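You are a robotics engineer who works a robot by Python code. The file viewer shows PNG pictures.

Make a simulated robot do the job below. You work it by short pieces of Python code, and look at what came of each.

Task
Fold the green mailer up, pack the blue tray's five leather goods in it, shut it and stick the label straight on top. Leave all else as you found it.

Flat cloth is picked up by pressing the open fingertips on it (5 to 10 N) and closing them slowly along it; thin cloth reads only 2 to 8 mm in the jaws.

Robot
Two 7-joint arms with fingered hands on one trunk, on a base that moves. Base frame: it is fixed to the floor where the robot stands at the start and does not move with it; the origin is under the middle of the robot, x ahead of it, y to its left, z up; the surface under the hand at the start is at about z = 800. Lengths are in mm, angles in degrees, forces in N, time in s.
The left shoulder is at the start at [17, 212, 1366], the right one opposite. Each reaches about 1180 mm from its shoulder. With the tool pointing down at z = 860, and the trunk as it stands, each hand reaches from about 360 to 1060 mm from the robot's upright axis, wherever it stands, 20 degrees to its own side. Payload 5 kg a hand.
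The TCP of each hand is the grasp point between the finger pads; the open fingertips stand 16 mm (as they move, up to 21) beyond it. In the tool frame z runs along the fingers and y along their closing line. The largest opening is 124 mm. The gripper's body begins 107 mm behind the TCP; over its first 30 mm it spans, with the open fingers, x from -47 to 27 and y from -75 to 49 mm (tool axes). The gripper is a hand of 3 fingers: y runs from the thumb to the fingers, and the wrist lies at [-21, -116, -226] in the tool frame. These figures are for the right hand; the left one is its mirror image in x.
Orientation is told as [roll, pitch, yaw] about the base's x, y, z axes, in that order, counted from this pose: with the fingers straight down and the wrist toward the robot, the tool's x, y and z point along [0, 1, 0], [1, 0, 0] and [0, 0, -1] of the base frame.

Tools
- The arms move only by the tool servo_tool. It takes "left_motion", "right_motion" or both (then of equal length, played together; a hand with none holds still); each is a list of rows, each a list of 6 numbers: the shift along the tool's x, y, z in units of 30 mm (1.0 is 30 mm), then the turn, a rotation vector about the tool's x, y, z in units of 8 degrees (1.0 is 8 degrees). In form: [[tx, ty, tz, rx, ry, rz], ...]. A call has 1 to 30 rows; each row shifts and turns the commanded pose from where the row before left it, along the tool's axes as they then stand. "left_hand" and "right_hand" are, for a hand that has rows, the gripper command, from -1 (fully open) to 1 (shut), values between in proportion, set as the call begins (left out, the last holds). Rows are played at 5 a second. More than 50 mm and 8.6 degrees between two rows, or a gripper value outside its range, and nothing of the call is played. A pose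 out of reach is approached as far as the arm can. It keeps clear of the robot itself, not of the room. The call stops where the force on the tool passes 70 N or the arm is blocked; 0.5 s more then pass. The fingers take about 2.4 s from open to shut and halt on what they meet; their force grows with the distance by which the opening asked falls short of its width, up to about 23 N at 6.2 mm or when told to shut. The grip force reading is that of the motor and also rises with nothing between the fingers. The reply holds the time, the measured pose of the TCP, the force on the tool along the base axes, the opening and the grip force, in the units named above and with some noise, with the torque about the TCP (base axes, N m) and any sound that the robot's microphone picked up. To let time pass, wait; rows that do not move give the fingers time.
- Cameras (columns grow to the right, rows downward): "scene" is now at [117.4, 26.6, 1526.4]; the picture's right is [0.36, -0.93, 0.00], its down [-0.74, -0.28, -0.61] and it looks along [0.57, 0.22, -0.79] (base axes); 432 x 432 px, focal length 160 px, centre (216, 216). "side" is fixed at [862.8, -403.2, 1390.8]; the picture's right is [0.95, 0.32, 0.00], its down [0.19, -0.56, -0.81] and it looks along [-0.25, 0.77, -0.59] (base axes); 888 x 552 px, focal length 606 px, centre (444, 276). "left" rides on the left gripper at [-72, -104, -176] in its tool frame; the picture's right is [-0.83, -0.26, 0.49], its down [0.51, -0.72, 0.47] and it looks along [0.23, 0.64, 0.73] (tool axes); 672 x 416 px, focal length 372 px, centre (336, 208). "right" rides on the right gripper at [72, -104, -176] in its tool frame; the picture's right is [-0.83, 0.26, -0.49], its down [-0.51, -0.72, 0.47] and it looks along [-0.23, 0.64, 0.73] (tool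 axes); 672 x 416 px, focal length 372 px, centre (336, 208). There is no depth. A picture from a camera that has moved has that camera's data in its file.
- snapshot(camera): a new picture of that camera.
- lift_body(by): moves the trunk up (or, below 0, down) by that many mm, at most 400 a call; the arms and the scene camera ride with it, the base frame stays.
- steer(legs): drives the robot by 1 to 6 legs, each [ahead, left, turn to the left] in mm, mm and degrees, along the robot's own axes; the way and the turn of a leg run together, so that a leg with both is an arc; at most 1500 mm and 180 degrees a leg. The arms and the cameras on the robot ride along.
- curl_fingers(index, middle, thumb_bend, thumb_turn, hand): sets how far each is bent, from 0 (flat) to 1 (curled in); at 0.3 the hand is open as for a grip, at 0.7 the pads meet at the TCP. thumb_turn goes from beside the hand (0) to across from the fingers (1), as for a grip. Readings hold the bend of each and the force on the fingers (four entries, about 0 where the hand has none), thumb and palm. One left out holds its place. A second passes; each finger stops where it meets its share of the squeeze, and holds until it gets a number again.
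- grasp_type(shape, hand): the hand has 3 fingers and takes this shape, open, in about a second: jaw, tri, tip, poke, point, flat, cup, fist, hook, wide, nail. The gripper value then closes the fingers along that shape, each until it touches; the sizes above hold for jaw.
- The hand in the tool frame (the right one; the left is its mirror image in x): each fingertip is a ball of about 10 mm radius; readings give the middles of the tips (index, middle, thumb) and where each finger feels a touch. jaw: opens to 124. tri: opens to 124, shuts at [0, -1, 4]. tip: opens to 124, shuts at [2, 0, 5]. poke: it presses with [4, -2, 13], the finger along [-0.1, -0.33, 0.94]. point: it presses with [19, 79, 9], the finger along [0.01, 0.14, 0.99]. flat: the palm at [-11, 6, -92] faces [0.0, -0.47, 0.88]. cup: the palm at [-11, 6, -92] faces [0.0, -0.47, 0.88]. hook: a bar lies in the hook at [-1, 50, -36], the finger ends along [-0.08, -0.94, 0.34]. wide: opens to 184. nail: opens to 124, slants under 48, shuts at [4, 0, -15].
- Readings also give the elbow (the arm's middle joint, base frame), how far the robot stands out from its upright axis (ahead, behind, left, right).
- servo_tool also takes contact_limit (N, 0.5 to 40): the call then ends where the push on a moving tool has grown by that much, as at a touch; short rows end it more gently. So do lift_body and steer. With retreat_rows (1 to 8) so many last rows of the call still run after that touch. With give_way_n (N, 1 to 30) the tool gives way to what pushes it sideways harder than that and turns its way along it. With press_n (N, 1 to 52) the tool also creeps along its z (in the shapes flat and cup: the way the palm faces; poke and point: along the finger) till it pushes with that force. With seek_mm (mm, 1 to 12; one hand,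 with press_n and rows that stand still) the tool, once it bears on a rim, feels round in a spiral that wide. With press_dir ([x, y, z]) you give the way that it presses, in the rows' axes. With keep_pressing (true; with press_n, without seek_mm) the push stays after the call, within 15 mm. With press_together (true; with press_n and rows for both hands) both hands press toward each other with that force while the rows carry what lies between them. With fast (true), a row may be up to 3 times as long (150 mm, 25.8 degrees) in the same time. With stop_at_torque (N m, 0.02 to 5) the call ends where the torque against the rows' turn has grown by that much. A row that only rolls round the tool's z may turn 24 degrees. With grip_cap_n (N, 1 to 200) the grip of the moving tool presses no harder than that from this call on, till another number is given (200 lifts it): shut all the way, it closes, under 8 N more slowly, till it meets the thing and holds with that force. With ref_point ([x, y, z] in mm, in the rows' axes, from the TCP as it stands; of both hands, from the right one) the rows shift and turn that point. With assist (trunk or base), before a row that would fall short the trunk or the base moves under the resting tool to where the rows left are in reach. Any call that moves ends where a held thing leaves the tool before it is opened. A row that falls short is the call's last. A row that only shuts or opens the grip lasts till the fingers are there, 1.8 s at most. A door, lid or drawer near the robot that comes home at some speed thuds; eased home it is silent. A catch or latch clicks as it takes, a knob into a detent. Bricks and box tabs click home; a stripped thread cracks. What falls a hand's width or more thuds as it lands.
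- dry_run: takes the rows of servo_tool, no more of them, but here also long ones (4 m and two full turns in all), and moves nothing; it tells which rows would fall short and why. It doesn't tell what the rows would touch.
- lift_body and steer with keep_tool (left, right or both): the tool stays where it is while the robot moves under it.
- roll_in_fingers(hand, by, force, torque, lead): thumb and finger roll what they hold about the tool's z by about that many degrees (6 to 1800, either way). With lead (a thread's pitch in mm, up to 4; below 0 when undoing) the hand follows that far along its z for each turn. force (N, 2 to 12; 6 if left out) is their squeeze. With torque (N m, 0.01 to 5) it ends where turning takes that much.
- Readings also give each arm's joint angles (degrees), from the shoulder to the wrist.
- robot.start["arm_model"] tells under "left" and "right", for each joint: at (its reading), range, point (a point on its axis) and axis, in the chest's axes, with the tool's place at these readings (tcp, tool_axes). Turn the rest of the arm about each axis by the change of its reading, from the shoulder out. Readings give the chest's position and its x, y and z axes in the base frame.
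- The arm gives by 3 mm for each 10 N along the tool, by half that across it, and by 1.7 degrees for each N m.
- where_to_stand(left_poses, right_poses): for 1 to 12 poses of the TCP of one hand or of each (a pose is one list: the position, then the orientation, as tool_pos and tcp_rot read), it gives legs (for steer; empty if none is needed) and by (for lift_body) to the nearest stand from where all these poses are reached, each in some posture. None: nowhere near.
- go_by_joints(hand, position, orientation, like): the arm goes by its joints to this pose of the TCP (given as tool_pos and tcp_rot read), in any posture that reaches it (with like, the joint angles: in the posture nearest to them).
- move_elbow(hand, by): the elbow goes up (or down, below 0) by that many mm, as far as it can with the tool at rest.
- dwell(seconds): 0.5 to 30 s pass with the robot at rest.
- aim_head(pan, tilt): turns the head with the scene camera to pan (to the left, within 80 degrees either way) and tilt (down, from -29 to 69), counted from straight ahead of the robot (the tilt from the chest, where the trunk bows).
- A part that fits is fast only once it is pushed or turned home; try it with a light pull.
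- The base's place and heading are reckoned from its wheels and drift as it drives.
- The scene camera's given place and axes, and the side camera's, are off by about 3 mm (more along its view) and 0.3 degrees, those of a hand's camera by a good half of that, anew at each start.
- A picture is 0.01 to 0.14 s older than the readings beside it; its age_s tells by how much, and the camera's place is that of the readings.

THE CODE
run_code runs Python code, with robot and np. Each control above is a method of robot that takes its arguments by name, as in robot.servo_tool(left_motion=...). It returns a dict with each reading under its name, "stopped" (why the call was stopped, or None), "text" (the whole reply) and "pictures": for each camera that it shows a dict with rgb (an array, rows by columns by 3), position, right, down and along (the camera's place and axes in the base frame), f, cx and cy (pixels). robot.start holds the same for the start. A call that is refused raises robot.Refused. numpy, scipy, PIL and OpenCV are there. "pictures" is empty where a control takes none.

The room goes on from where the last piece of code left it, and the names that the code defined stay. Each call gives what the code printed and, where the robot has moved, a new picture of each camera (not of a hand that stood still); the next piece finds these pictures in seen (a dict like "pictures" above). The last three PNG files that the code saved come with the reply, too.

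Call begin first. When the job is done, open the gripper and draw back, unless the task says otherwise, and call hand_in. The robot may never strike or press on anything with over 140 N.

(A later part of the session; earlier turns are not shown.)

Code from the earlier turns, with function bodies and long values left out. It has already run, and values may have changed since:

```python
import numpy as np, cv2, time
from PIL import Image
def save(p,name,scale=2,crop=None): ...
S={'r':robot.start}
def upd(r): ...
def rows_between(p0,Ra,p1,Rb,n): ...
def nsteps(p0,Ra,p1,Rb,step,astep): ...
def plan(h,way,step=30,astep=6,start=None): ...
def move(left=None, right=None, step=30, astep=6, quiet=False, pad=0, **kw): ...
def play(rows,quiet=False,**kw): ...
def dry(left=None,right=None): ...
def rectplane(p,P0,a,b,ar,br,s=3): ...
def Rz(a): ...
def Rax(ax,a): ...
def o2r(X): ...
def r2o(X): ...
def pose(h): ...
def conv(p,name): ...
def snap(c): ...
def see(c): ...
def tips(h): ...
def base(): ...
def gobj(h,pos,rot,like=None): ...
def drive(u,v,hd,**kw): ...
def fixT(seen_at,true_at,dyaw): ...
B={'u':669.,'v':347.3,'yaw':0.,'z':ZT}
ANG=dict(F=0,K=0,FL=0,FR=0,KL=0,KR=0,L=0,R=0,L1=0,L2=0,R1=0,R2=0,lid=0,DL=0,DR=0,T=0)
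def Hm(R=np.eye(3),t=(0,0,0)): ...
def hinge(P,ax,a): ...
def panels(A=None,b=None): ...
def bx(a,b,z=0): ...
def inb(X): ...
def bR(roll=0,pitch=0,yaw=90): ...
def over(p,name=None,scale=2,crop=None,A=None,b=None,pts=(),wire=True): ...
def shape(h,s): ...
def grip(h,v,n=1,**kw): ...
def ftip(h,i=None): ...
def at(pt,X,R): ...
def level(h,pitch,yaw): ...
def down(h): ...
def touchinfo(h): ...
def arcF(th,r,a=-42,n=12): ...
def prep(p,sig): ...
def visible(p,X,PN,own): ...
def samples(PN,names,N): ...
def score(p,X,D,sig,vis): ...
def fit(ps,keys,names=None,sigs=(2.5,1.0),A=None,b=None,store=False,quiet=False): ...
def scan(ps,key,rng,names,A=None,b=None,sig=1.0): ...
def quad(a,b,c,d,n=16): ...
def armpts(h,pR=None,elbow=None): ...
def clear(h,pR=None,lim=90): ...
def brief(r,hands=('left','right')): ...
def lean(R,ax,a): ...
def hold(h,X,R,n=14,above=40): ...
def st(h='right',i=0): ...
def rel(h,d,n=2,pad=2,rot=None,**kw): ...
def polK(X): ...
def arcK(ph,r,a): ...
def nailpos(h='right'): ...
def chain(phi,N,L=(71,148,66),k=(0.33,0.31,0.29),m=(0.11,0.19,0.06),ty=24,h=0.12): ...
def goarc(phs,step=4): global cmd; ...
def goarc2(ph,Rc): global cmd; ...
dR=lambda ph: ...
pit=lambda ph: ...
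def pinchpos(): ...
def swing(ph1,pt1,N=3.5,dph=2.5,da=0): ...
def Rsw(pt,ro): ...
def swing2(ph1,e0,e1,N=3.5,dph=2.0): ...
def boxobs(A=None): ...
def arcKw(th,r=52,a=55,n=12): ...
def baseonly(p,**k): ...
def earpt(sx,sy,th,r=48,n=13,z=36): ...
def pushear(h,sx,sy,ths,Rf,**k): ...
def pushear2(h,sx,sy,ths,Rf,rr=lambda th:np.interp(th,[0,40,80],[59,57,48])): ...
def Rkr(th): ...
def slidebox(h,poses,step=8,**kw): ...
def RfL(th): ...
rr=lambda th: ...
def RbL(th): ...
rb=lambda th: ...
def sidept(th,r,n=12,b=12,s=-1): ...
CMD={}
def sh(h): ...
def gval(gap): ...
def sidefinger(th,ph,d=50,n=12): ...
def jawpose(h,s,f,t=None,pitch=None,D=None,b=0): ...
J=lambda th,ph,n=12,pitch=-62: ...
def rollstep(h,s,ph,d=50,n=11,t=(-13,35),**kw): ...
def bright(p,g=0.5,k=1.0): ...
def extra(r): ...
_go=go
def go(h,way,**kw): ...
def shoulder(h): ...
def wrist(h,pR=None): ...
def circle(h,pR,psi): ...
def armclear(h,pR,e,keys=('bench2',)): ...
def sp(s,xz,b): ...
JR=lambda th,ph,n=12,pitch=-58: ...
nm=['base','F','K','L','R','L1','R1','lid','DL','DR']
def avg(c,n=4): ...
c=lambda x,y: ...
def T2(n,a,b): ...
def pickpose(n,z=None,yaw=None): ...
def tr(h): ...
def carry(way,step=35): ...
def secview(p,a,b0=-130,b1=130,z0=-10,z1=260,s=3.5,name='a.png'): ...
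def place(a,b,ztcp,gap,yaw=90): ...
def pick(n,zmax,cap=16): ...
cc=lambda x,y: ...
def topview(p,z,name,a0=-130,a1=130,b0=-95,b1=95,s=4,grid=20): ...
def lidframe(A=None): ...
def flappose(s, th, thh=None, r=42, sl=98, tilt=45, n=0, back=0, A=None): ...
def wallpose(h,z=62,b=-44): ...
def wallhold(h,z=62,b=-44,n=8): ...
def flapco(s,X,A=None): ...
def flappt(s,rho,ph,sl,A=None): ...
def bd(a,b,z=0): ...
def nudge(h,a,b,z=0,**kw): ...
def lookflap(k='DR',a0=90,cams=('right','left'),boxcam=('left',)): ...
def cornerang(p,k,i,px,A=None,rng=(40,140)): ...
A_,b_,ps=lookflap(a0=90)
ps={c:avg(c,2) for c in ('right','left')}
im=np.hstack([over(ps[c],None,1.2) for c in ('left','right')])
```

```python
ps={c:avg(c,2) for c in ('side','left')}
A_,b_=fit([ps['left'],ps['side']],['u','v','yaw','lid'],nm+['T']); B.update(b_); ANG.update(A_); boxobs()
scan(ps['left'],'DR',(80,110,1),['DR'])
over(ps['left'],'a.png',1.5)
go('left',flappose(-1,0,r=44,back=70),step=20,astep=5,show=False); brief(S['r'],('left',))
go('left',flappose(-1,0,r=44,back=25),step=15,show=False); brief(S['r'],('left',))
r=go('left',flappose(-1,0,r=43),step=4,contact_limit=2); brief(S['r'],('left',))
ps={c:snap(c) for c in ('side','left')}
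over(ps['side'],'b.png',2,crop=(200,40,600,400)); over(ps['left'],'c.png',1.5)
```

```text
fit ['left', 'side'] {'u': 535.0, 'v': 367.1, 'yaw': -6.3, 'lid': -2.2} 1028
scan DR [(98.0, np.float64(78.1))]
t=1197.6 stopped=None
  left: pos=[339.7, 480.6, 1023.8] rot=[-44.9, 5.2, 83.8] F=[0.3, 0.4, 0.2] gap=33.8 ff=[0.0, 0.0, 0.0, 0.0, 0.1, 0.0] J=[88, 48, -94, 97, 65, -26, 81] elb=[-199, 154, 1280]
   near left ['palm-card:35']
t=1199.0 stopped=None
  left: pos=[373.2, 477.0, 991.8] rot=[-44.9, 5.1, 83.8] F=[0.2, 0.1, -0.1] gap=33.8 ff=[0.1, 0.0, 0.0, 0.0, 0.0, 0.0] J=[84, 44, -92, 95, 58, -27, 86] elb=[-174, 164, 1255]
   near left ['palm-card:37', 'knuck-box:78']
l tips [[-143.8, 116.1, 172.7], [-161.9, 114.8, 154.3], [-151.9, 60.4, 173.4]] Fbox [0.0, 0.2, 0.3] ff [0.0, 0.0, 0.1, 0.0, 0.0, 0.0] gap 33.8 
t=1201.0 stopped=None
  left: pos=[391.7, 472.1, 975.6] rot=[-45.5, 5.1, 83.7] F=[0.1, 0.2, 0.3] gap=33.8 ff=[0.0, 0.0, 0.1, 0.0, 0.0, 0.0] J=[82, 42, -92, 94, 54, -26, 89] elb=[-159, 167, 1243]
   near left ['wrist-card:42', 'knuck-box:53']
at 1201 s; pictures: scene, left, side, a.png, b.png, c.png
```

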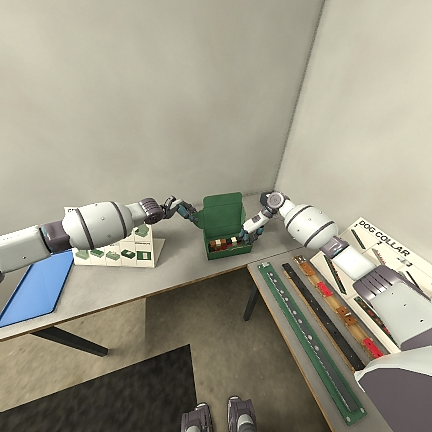

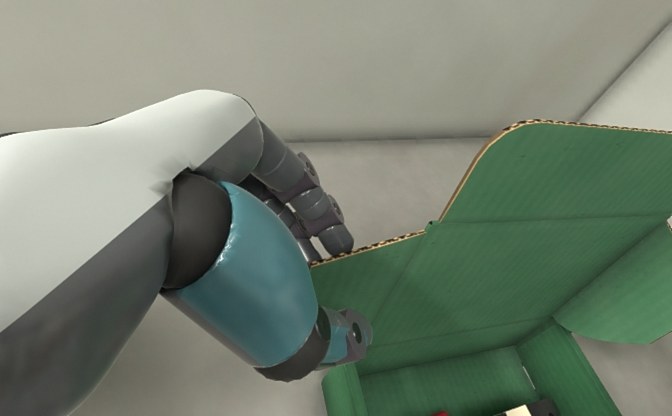

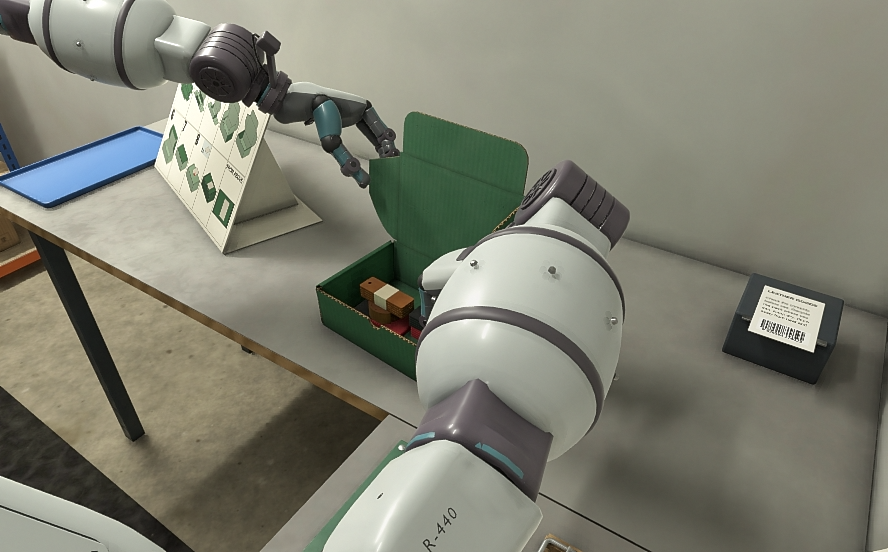

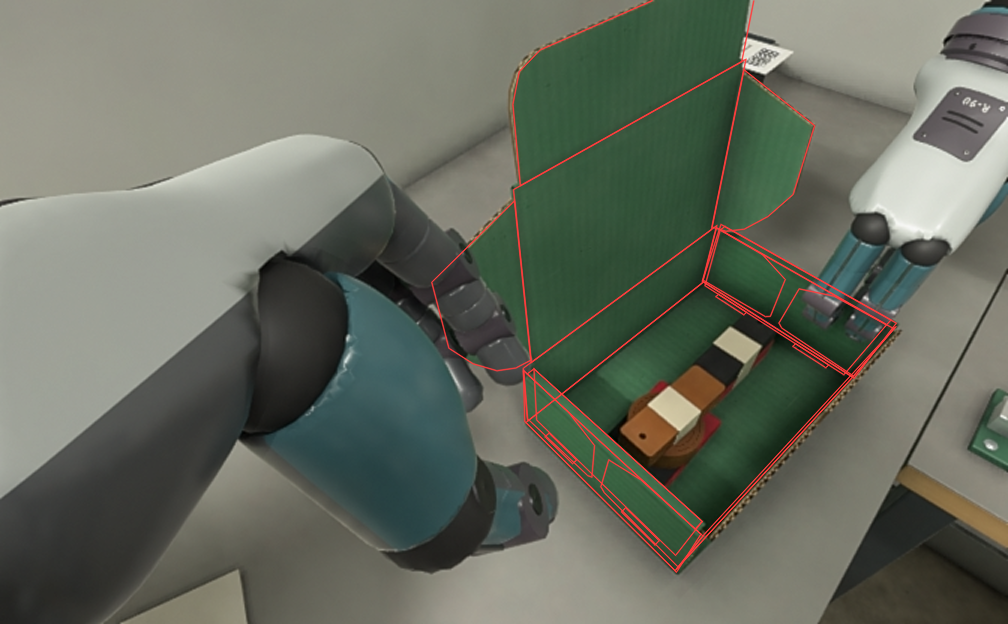

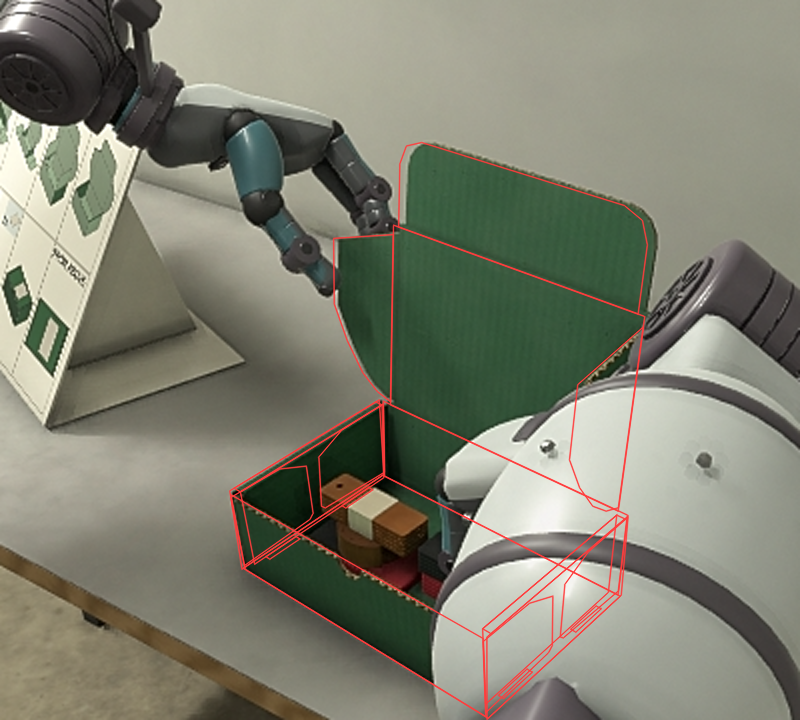

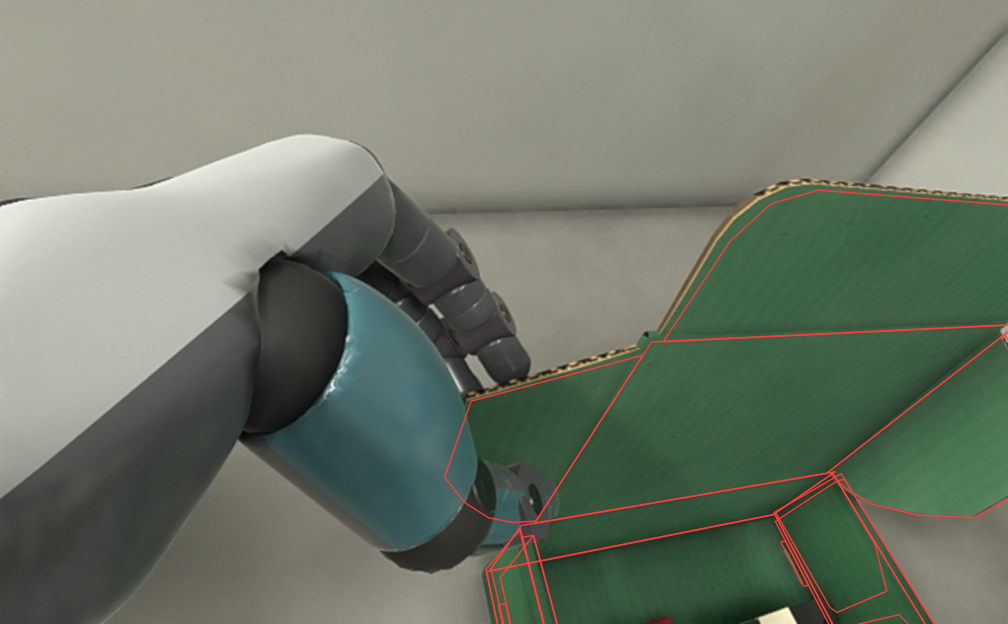

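```python
go('left',flappose(-1,0,r=42),step=4,show=False)
grip('left',1,3,grip_cap_n=10,quiet=True); sh('left')
CMD['left']=flappose(-1,0,r=42)
for t,hh in ((15,15),(30,30),(45,42),(60,50),(75,54)):
    r=go('left',flappose(-1,t,hh,r=42) if t>60 else [flappose(-1,t-7.5,hh-5,r=42),flappose(-1,t,hh,r=42)],step=4,astep=2.5,pad=2)
    print('   ',o2r(r['left_elbow']).round(),np.round(r['left_joint angles']),clear('left'))
    if np.linalg.norm(r['left_ft_force'])>9 or armclear('left',pose('left'),o2r(r['left_elbow']),('card',))[0]<25: break
A_,b_,ps=lookflap('DL',t,cams=('left','right'),boxcam=('right','side'))
```

```text
l tips [[-143.4, 95.3, 174.4], [-160.6, 93.5, 158.0], [-151.6, 76.5, 171.8]] Fbox [0.1, 0.1, -0.0] ff [5.3, 4.7, 0.0, 0.0, 9.3, 0.0] gap 0.0 
l tips [[-143.6, 84.0, 176.5], [-160.4, 79.4, 159.8], [-147.0, 65.1, 173.6]] Fbox [-1.9, 0.9, 0.2] ff [4.7, 6.1, 0.0, 0.0, 9.4, 0.0] gap 0.0 
    [-161.  152. 1200.] [ 74.  42. -83. 102.  30. -44. 114.] ['palm-card:85', 'knuck-box:52']
l tips [[-142.8, 76.1, 174.7], [-159.3, 68.3, 158.1], [-141.0, 57.0, 171.8]] Fbox [-3.6, 0.2, 0.6] ff [4.2, 6.7, 0.0, 0.1, 9.3, 0.0] gap 0.0 
    [-136.  152. 1166.] [ 70.  38. -80. 107.  19. -64. 129.] ['knuck-box:55']
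l tips [[-138.6, 67.0, 176.6], [-151.9, 55.4, 161.1], [-131.4, 47.9, 174.5]] Fbox [-3.0, 0.3, 0.3] ff [5.2, 5.7, 0.0, 0.0, 8.9, 0.0] gap 0.0 
    [-102.  160. 1151.] [ 69.  34. -79. 108.  14. -78. 138.] ['knuck-box:63']
l tips [[-130.7, 60.0, 175.6], [-141.1, 45.8, 159.7], [-120.9, 42.1, 173.2]] Fbox [-3.2, 0.7, 1.1] ff [6.7, 4.7, 0.1, 0.0, 8.5, 0.1] gap 0.0 
    [ -72.  162. 1137.] [ 68.  30. -79. 108.  11. -88. 143.] ['knuck-box:68']
l tips [[-122.3, 57.9, 176.2], [-130.3, 42.1, 160.4], [-110.1, 41.9, 174.2]] Fbox [-4.1, 1.2, 1.0] ff [8.8, 3.4, 0.0, 0.1, 8.2, 0.1] gap 0.0 
    [ -48.  166. 1132.] [ 68.  27. -79. 106.  10. -93. 146.] ['knuck-box:70']
fit ['right', 'side'] {'u': 539.3, 'v': 368.4, 'yaw': -7.5} 534
fit ['left', 'right'] {'lid': 2.1, 'DL': 82.6} 152
at 1213 s; pictures: scene, left, side, b.png
```

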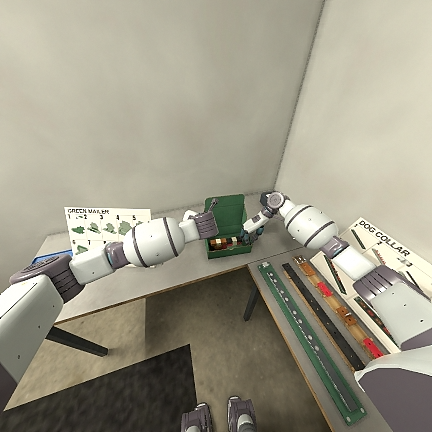

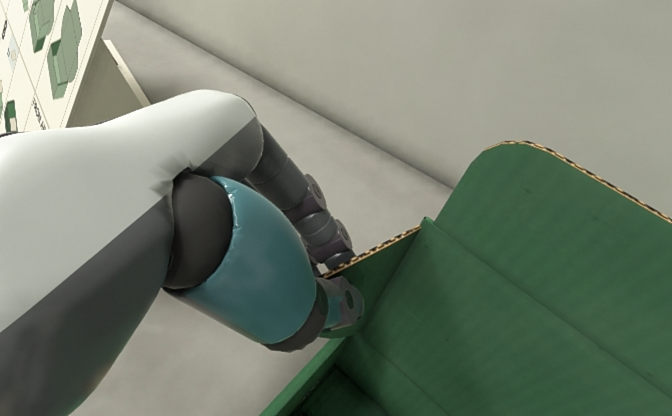

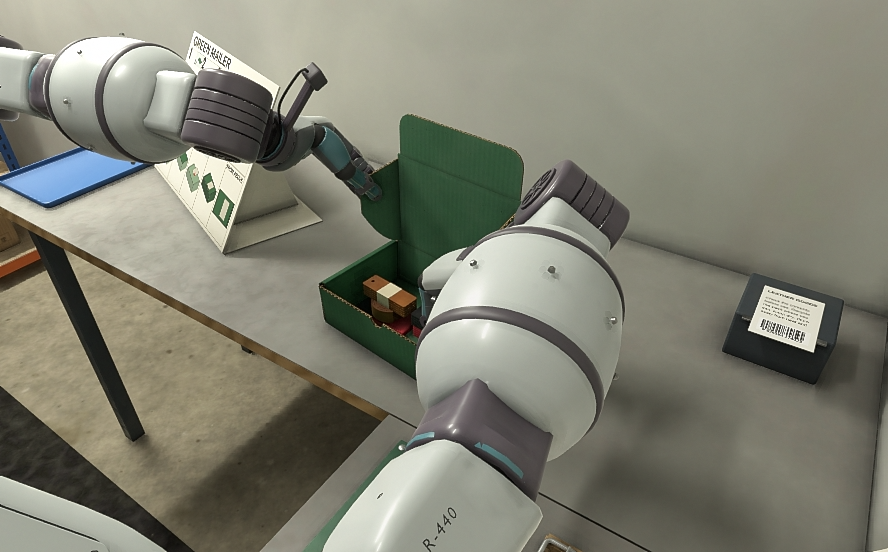

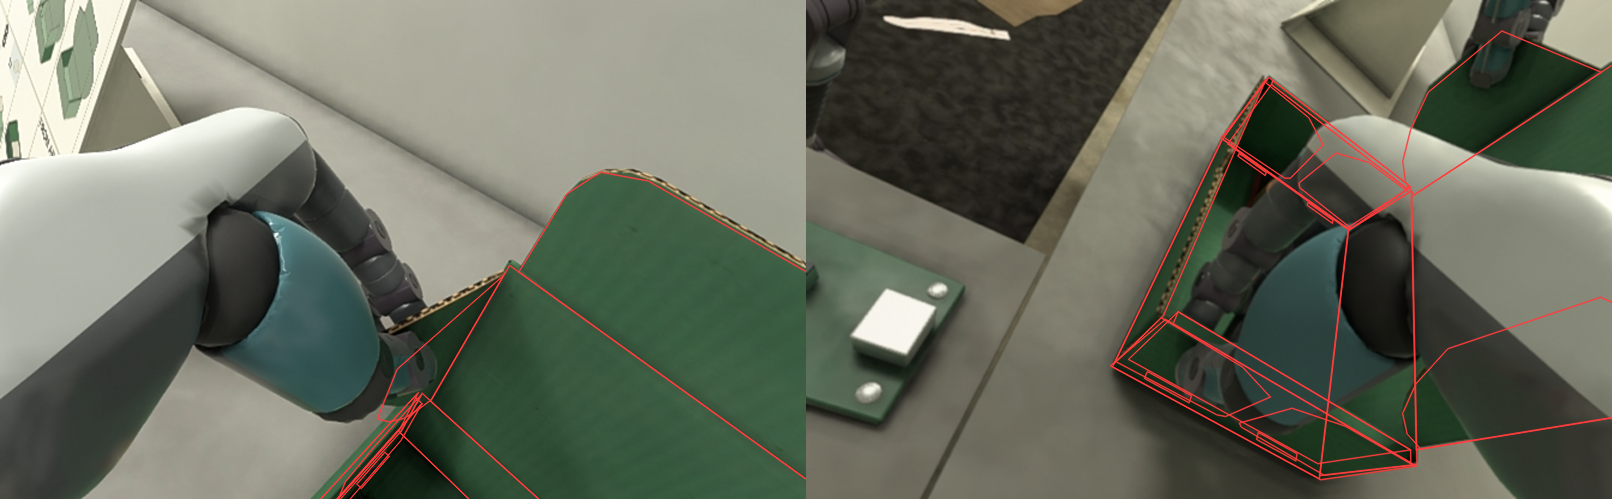

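```python
B.update(b_); ANG.update(lid=1.5,DL=65); boxobs()
r=upd(robot.curl_fingers(hand='left',thumb_bend=0.35)); sh('left')
rho,ph,sl=flapco(-1,tips('left')[0]); print(rho,ph,sl)
p0,R0_=CMD['left']; off=p0-tips('left')[0]
r=go('left',[(flappt(-1,rho+7*i/6,ph+(105-ph)*i/6,sl)+off,R0_) for i in range(1,7)],step=3)
print(flapco(-1,tips('left')[0]),ftip('left')[0],clear('left'))
A_,b_,ps=lookflap('DL',112,cams=('left','right'),boxcam=('right','side'))
nudge('left',-36,-8,step=6)
ps={c:avg(c,2) for c in ('left','right')}
scan(ps['left'],'DL',(55,100,1),['DL'],A=A_,b=b_); scan(ps['right'],'DL',(55,100,1),['DL'],A=A_,b=b_)
over(ps['left'],'a.png',1.5,A={**A_,'DL':75},b=b_)
```

```text
l tips [[-127.2, 54.6, 175.2], [-134.3, 37.1, 161.2], [-87.1, 15.3, 170.3]] Fbox [-2.6, 0.5, -0.0] ff [1.4, 1.0, 0.0, 0.0, 0.0, 0.0] gap 41.7 
33.754710010179096 54.693506958085464 103.59806268960166
l tips [[-97.6, 43.2, 176.4], [-105.6, 24.7, 162.3], [-44.8, -9.6, 172.6]] Fbox [-3.3, 0.8, 0.0] ff [2.3, 0.0, 0.0, 0.0, 0.1, 0.0] gap 59.1 
(np.float64(40.26191183673209), np.float64(104.50819560851035), np.float64(104.47401563081587)) [-8.1  9.3  7.3] ['knuck-box:45']
fit ['right', 'side'] {'u': 541.1, 'v': 370.8, 'yaw': -8.7} 520
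fit ['left', 'right'] {'lid': 5.6, 'DL': 114.2} 173
l tips [[-131.7, 31.8, 177.2], [-142.1, 16.4, 161.5], [-81.3, -18.0, 171.8]] Fbox [-0.1, -0.1, 0.3] ff [0.1, 0.0, 0.0, 0.0, 0.1, 0.0] gap 56.6 
scan DL [(79.0, np.float64(33.9)), (93.0, np.float64(33.6)), (75.0, np.float64(33.3))]
scan DL [(94.0, np.float64(42.0)), (55.0, np.float64(20.6))]
at 1219 s; pictures: scene, left, side, b.png, a.png
```

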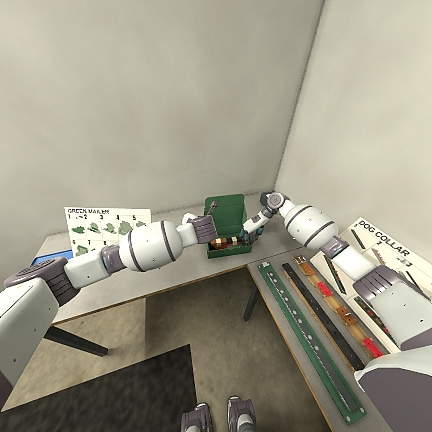

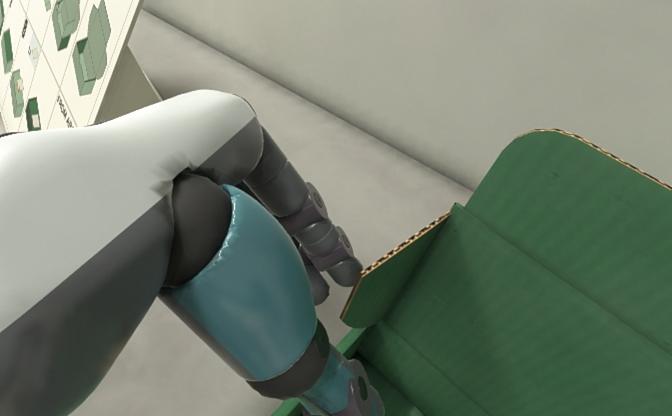

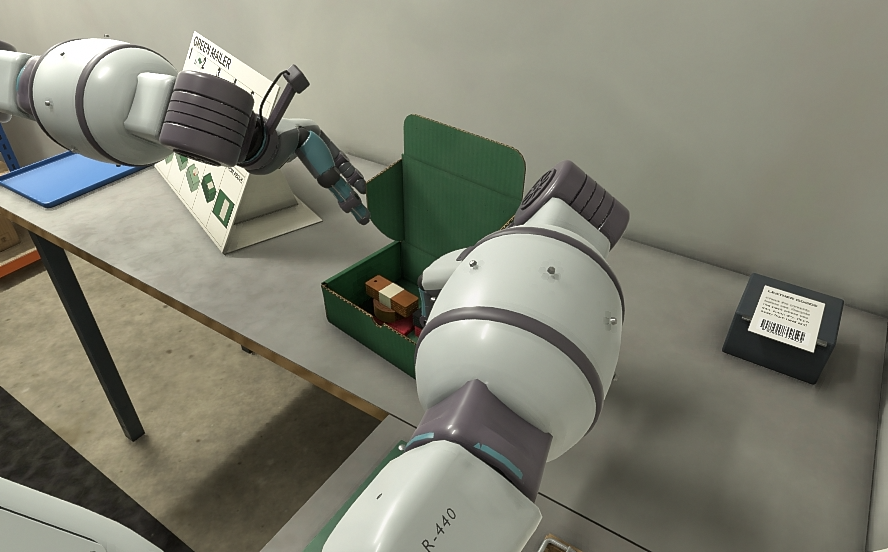

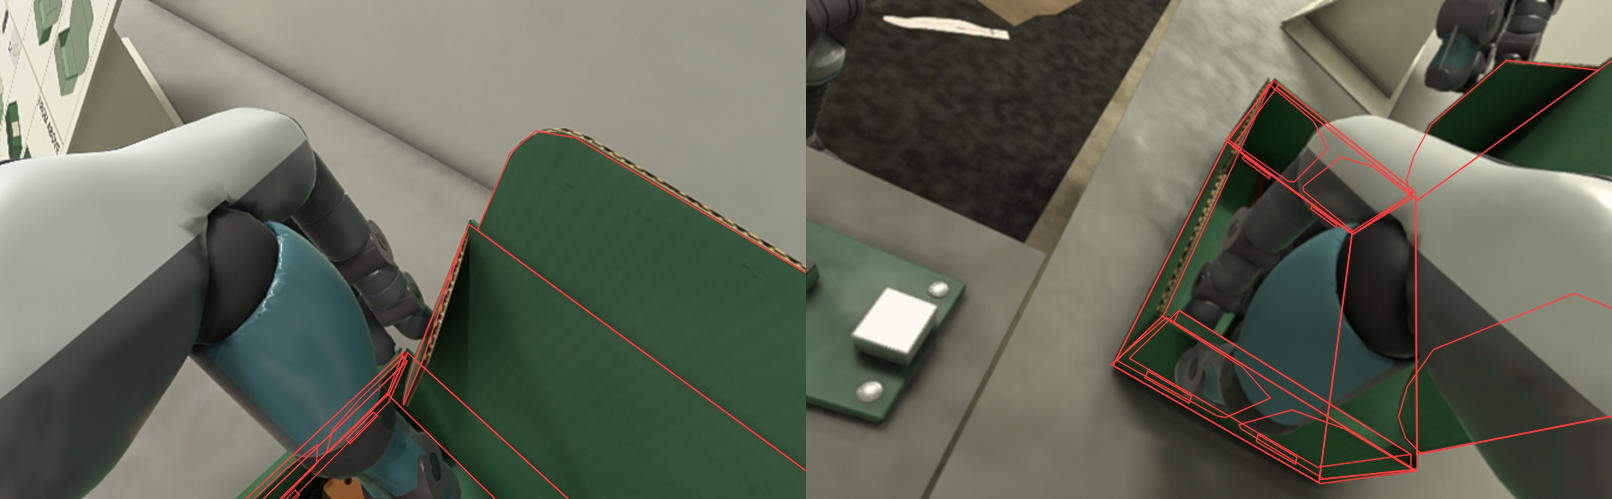

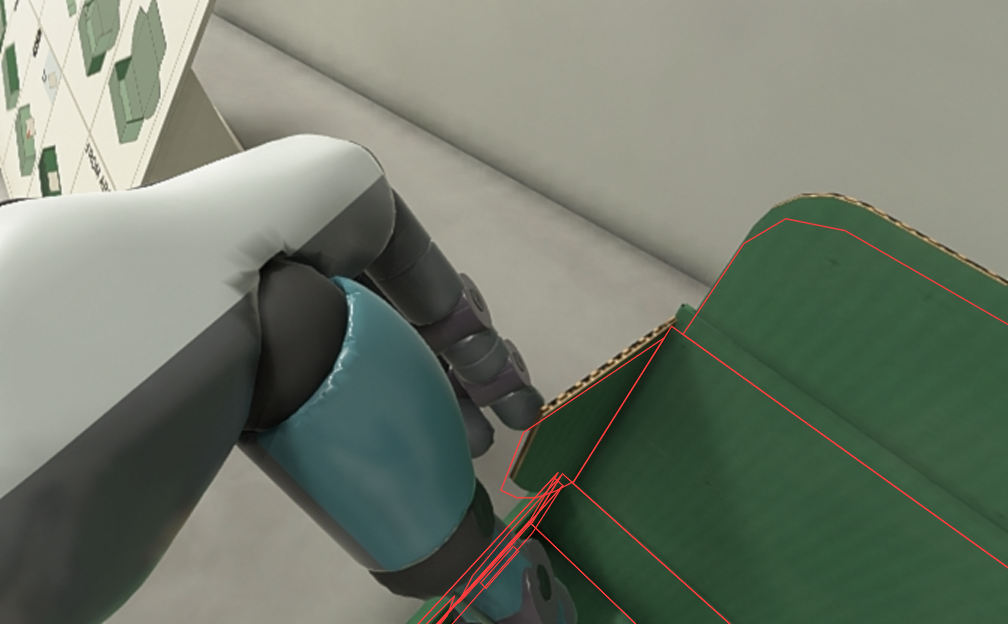

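```python
B.update(b_); boxobs()
A_,b_=fit([ps['left']],['lid','DL'],['lid','T','DL'],A={'lid':0,'DL':78}); ANG.update(lid=A_['lid'],DL=A_['DL'])
rho,ph,sl=flapco(-1,tips('left')[0]); print(rho,ph,sl)
p0,R0_=pose('left'); off=p0-tips('left')[0]
r=go('left',[(flappt(-1,44,x,sl)+off,R0_) for x in (55,70,80,90,100,110,117)],step=4)
print(flapco(-1,tips('left')[0]),ftip('left')[0],clear('left'))
A_,b_,ps=lookflap('DL',128,cams=('left','right'),boxcam=('right','side'))
```

```text
fit ['left'] {'lid': 1.0, 'DL': 77.2} 93
62.42990023971739 65.29802043662195 104.39291499894982
l tips [[-91.6, 47.0, 174.7], [-97.2, 27.0, 160.7], [-35.7, -6.0, 171.0]] Fbox [-2.3, -0.7, 1.0] ff [2.0, 0.0, 0.0, 0.0, 0.0, 0.1] gap 62.4 
(np.float64(39.43228330057771), np.float64(114.15559484250677), np.float64(102.61592451297932)) [-8.2 11.7  7.3] ['knuck-box:40']
fit ['right', 'side'] {'u': 542.3, 'v': 371.7, 'yaw': -9.4} 516
fit ['left', 'right'] {'lid': -0.5, 'DL': 123.7} 134
at 1224 s; pictures: scene, left, side, b.png
```

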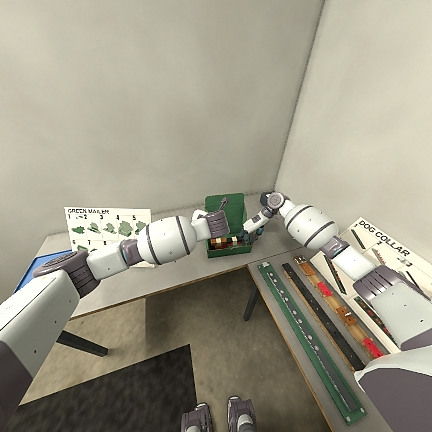

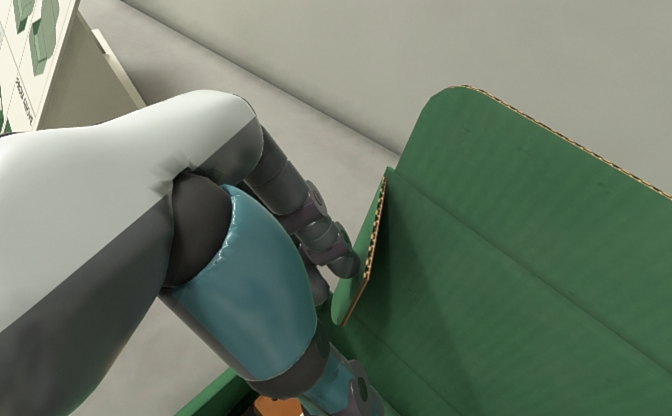

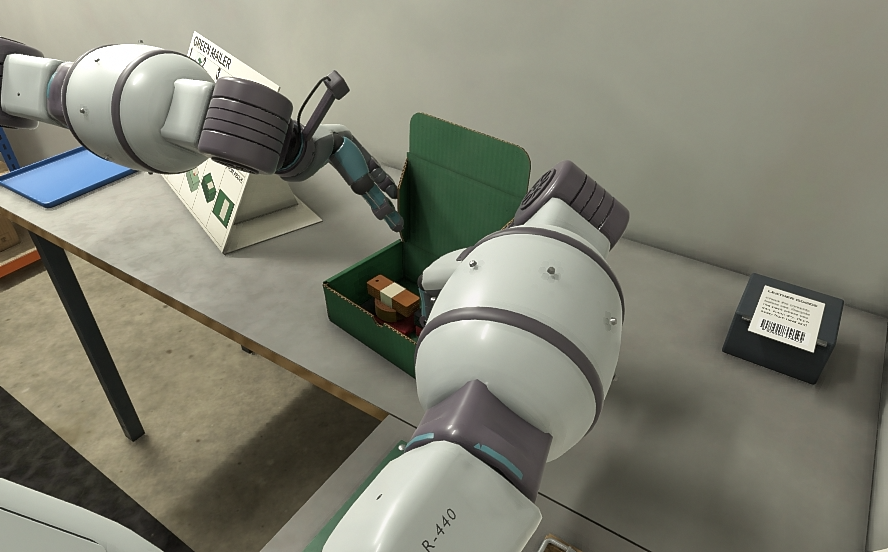

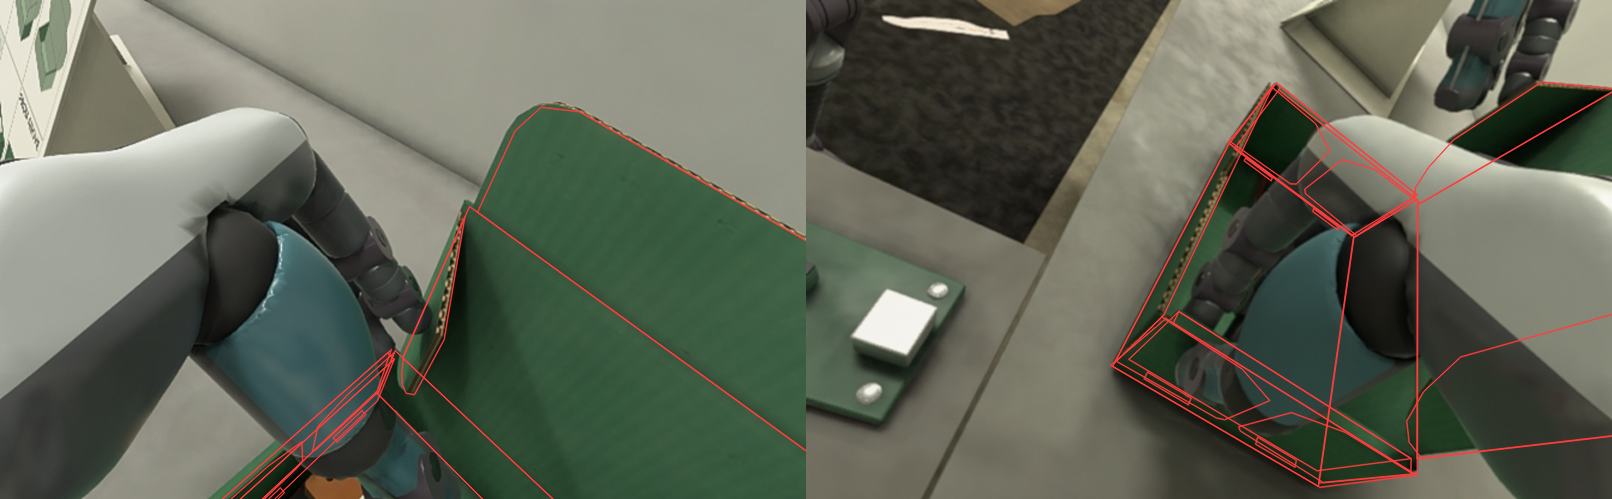

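```python
B.update(b_); boxobs()
nudge('left',4.5,0.5)
A_,b_,ps=lookflap('DL',129,cams=('left','right'),boxcam=('right','side'))
nudge('left',-22,-6,step=6,show=False); nudge('left',-26,2,step=6)
A_,b_,ps=lookflap('DL',91,cams=('left','right'),boxcam=('right','side'))
scan(ps['left'],'DL',(70,110,1),['DL'],A=A_,b=b_); scan(ps['right'],'DL',(70,110,1),['DL'],A=A_,b=b_)
over(ps['left'],'a.png',3,crop=(300,150,560,400),wire=False)
```

```text
l tips [[-88.9, 48.0, 174.5], [-92.9, 26.5, 160.8], [-30.9, -5.7, 171.0]] Fbox [-2.3, -0.5, 0.4] ff [2.3, 0.0, 0.0, 0.0, 0.0, 0.0] gap 64.5 
fit ['right', 'side'] {'u': 541.5, 'v': 373.0, 'yaw': -9.4} 520
fit ['left', 'right'] {'lid': -1.2, 'DL': 129.2} 179
l tips [[-136.6, 43.5, 175.9], [-141.5, 22.7, 162.2], [-79.7, -9.9, 172.5]] Fbox [-0.1, -0.2, 0.3] ff [0.1, 0.1, 0.0, 0.0, 0.0, 0.1] gap 63.1 
fit ['right', 'side'] {'u': 541.6, 'v': 373.0, 'yaw': -9.4} 520
fit ['left', 'right'] {'lid': -1.5, 'DL': 92.4} 178
scan DL [(92.0, np.float64(74.5)), (98.0, np.float64(60.5)), (109.0, np.float64(52.8))]
scan DL [(95.0, np.float64(47.7)), (104.0, np.float64(36.8)), (70.0, np.float64(20.7))]
at 1228 s; pictures: scene, left, side, b.png, a.png
```

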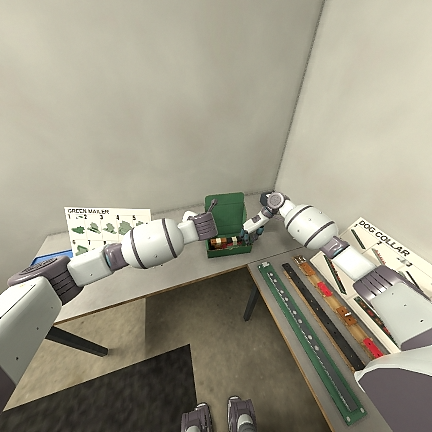

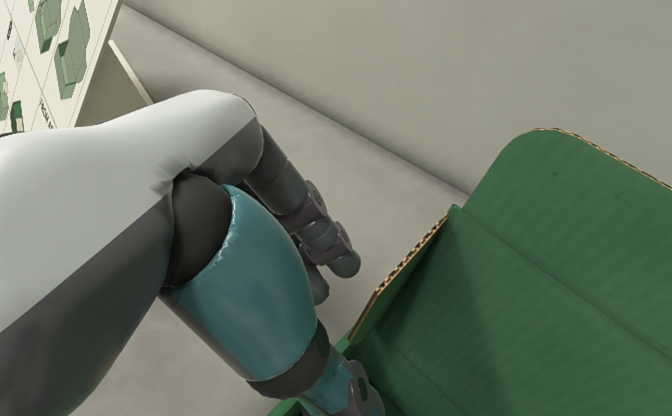

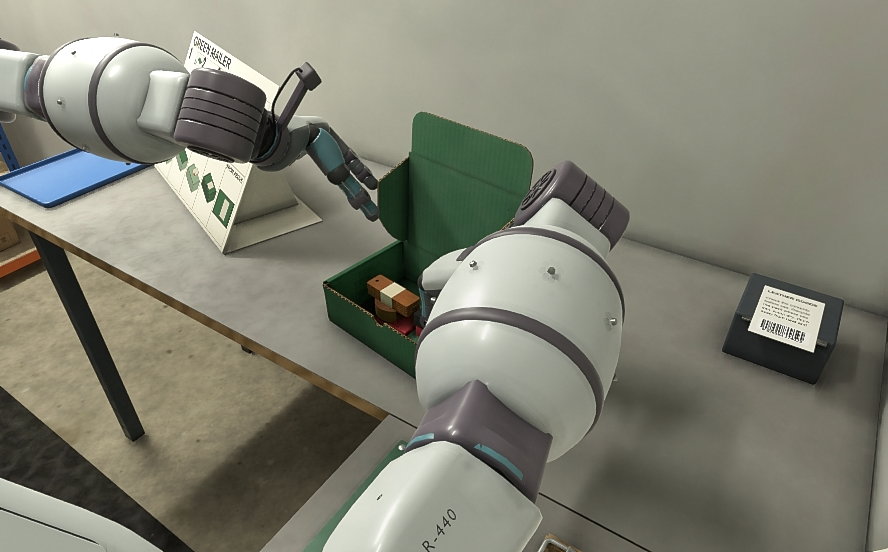

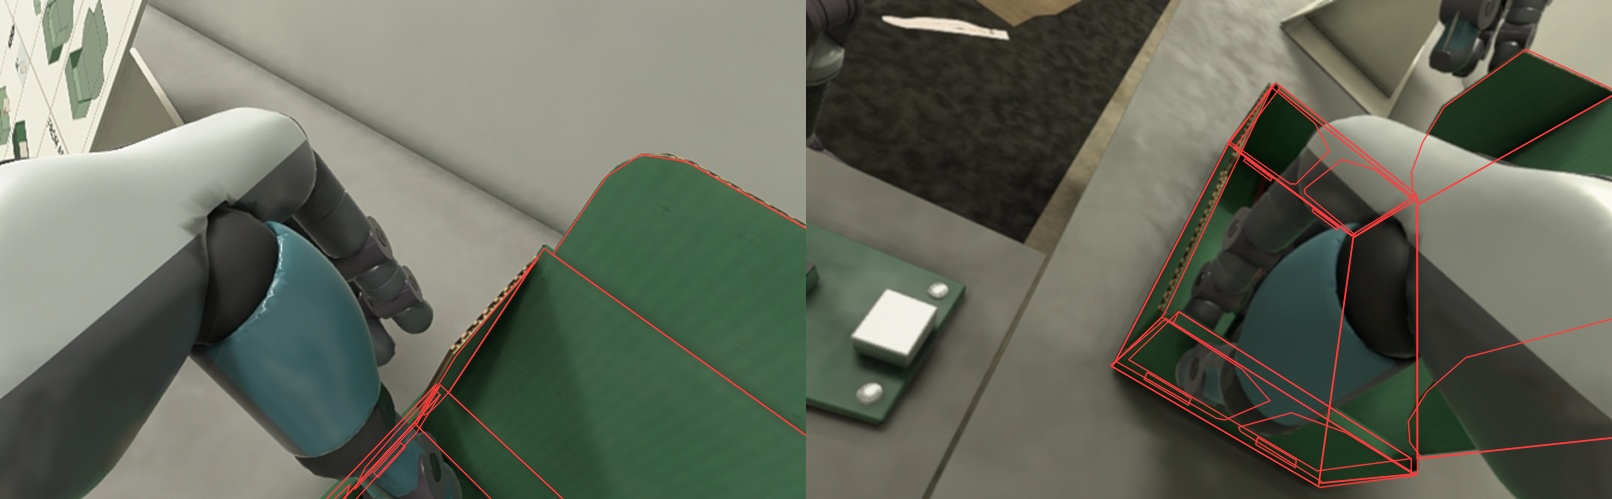

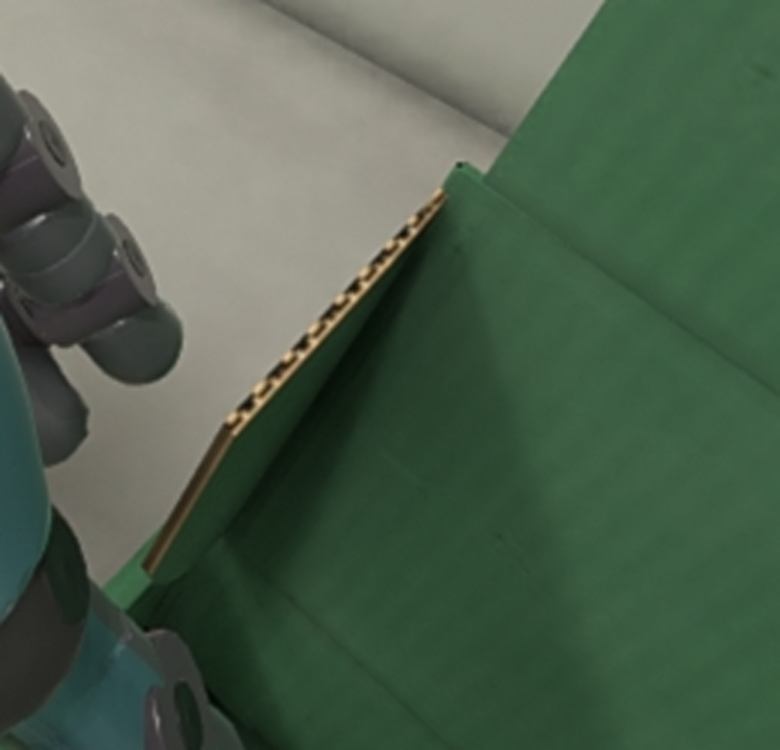

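```python
B.update(b_); ANG.update(lid=-1.5,DL=92); boxobs()
nudge('left',-20,-60,30,step=12)
shape('left','jaw'); CMD['left']=None
def lidA(al): return {'lid':180-ANG['K']-al}
def tuckpt(al,th,r=42,n=0,a=0):
    O,ea,es,en=lidframe(lidA(al)); c,s=np.cos(np.radians(th)),np.sin(np.radians(th))
    return O+a*ea+148*es+r*(es*c+en*s)+n*(en*c-es*s)
def tuckpose(al,th,pitch,r=42,a=-25,back=0): return at([3,0,5+back],tuckpt(al,th,r,-1.5,a),bR(0,pitch,90))
al0=180-ANG['K']-ANG['lid']; print(al0,inb(tuckpt(al0,0)))
way=[(bx(-90,-30,300),bR(-20,-10,115)),tuckpose(al0,0,-5,back=75),tuckpose(al0,0,-5),tuckpose(80,8,-15),tuckpose(82,40,-40),tuckpose(90,75,-60),tuckpose(92,108,-60)]
dry(left=way)
go('left',way[:2],step=20,astep=5,val=gval(34)); brief(S['r'],('left',))
ps={c:avg(c,2) for c in ('side','left','right')}
A_,b_=fit([ps['left'],ps['side']],['lid','T'],['lid','T','DL','DR'])
over(ps['side'],'b.png',2,crop=(200,0,600,400),A=A_); over(ps['left'],'c.png',1.5,A=A_)
```

```text
l tips [[-156.7, -17.6, 205.1], [-161.6, -38.5, 191.4], [-99.8, -71.1, 201.7]] Fbox [-0.0, -0.5, 0.4] ff [0.0, 0.0, 0.0, 0.0, 0.0, 0.1] gap 63.1 
94.5 [7.80874565e-14 9.43230811e+01 2.60316990e+02]
every row is in reach
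left fingertips at the last pose, as now bent (base frame): [[653.0, 274.0, 1043.0], [634.0, 286.0, 1049.0], [620.0, 224.0, 949.0]]
l tips [[-10.0, 115.0, 337.4], [-34.6, 115.4, 337.1], [-19.3, 62.2, 333.9]] Fbox [-0.0, 0.5, -0.0] ff [0.1, 0.0, 0.0, 0.0, 0.0, 0.0] gap 34.5 
t=1234.5 stopped=None
  left: pos=[536.6, 464.2, 1143.2] rot=[0.3, -4.8, 80.6] F=[0.1, 0.5, -0.0] gap=34.5 ff=[0.1, 0.0, 0.0, 0.0, 0.0, 0.0] J=[95, 15, -84, 88, 44, -83, 74] elb=[64, 242, 1325]
fit ['left', 'side'] {'lid': -4.4, 'T': 9.8} 355
at 1234 s; pictures: scene, left, side, b.png, c.png
```

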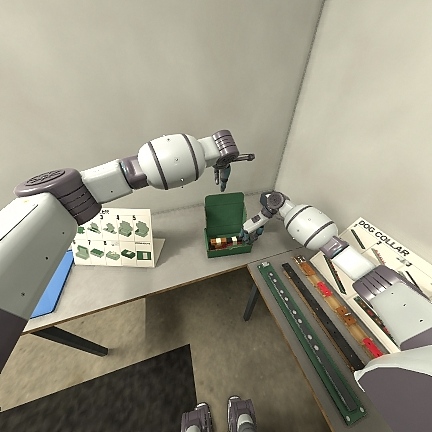

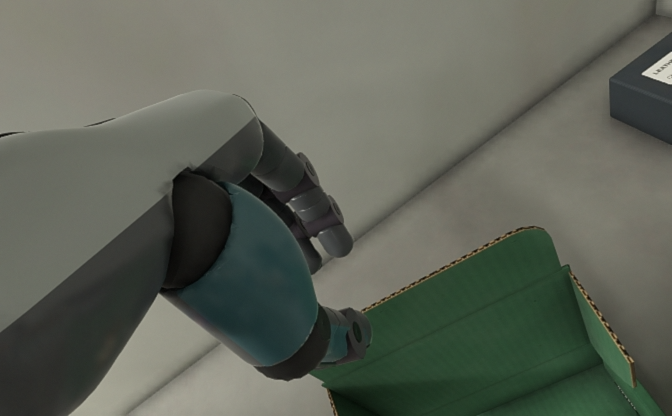

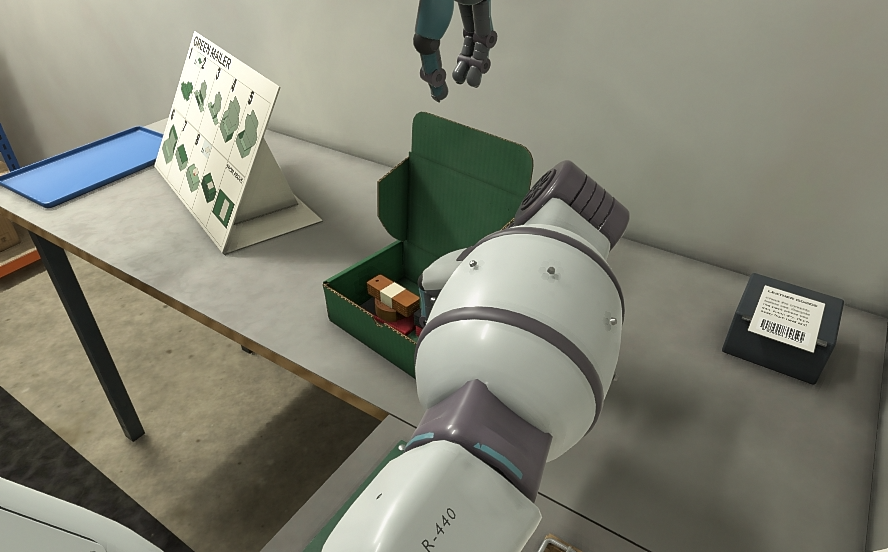

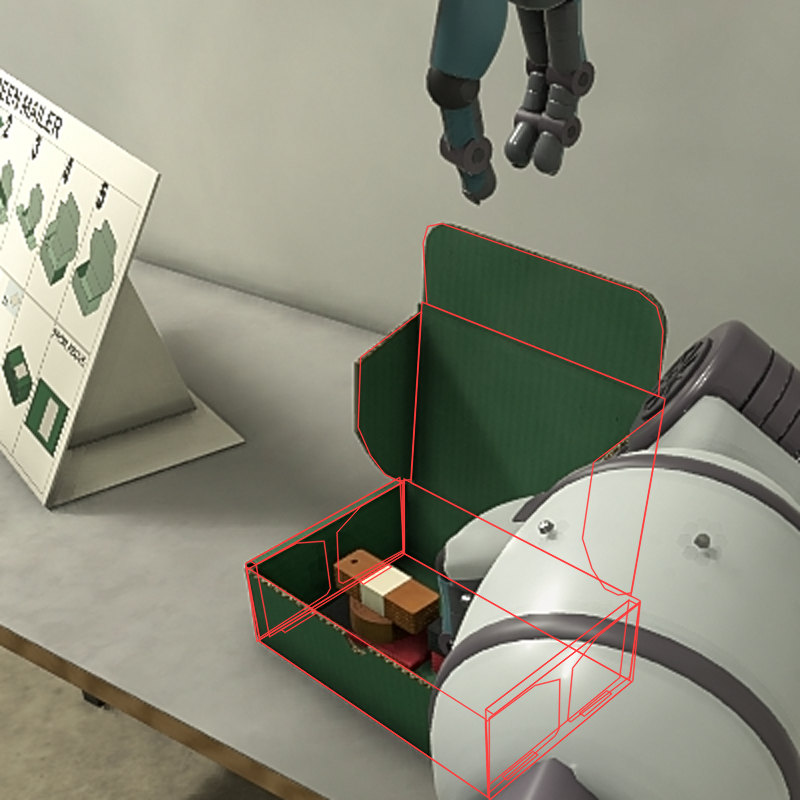

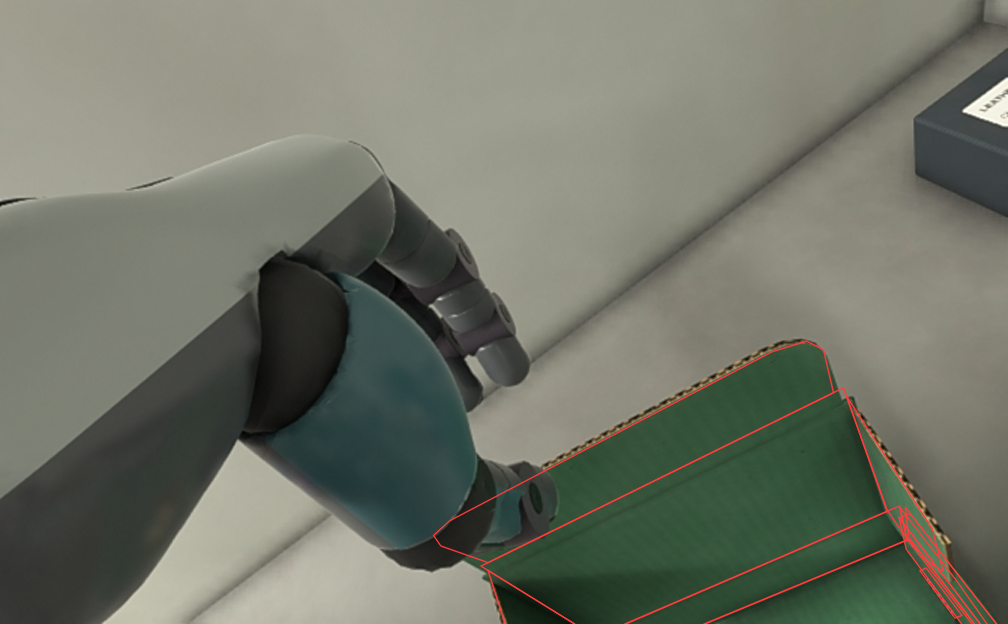

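```python
go('left',tuckpose(al0,0,-5,back=35),step=12,show=False)
r=go('left',tuckpose(al0,0,-5),step=4,contact_limit=2)
grip('left',1,3,grip_cap_n=12,quiet=True); sh('left')
CMD['left']=tuckpose(al0,0,-5)
def tuckik(X):
    from scipy.optimize import least_squares
    o=least_squares(lambda x:(tuckpt(x[0],x[1],RT,-1.5,0)-X)[[1,2]]*0+inb(tuckpt(x[0],x[1],RT,-1.5,0))[1:]-inb(X)[1:],[80,50]); return o.x.round(1)
RT=42
for al,th,pt in ((86,3,-14),(80,8,-24),(80,22,-34),(81,36,-44)):
    r=_go('left',tuckpose(al,th,pt),step=4,astep=2.5,pad=2)
    T=tips('left'); print('    ',tuckik((T[:2].mean(0)+T[2])/2),o2r(r['left_elbow']).round(),np.round(r['left_joint angles']),clear('left'))
    if np.linalg.norm(r['left_ft_force'])>12: break
ps={c:avg(c,2) for c in ('side','left')}
A_,b_=fit([ps['left'],ps['side']],['lid','T'],['lid','T','DL','DR'],A={**lidA(al),'T':th})
over(ps['side'],'b.png',2,crop=(200,0,600,400),A=A_); over(ps['left'],'c.png',1.5,A=A_)
```

```text
l tips [[-13.8, 122.4, 262.7], [-38.4, 122.8, 262.2], [-23.1, 69.6, 258.9]] Fbox [-0.1, -0.1, -0.2] ff [0.1, 0.1, 0.1, 0.1, 0.0, 0.0] gap 34.5 
l tips [[-15.5, 106.2, 262.5], [-38.5, 107.3, 260.2], [-23.4, 87.6, 260.3]] Fbox [0.2, 0.2, 0.1] ff [5.7, 4.0, 0.0, 0.0, 9.9, 0.0] gap 0.2 
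l tips [[-15.6, 76.9, 266.2], [-38.6, 78.4, 264.0], [-23.6, 58.9, 261.1]] Fbox [-0.8, -0.2, -0.6] ff [6.3, 3.8, 0.0, 0.0, 10.0, 0.0] gap 0.2 
     [86.7  2. ] [  39.  235. 1273.] [ 90.  18. -89.  96.  29. -81.  84.] ['knuck-box:60']
l tips [[-16.0, 50.6, 263.8], [-39.0, 52.4, 262.0], [-23.9, 33.7, 255.7]] Fbox [-2.1, 0.2, 2.6] ff [6.8, 4.3, 0.0, 0.0, 10.5, 0.1] gap 0.2 
     [78.9  2. ] [  32.  234. 1263.] [ 88.  19. -93. 103.  16. -84.  92.] ['knuck-box:78']
l tips [[-14.4, 42.2, 261.5], [-38.0, 42.8, 261.6], [-22.9, 25.5, 252.2]] Fbox [-3.8, -0.8, 3.8] ff [7.1, 5.4, 0.1, 0.0, 12.2, 0.0] gap 0.2 
     [76.3  2. ] [  30.  229. 1250.] [ 87.  19. -97. 106.   3. -88.  97.] []
l tips [[-15.7, 34.7, 260.8], [-39.6, 34.3, 261.1], [-22.9, 19.1, 248.2]] Fbox [-2.0, -2.5, 10.0] ff [8.2, 6.3, 0.0, 0.0, 12.8, 0.0] gap 0.6 
     [74.  2.] [  34.  226. 1237.] [  86.   18. -102.  107.  -10.  -91.  101.] []
fit ['left', 'side'] {'lid': 17.5, 'T': 43.1} 235
at 1248 s; pictures: scene, left, side, b.png, c.png
```

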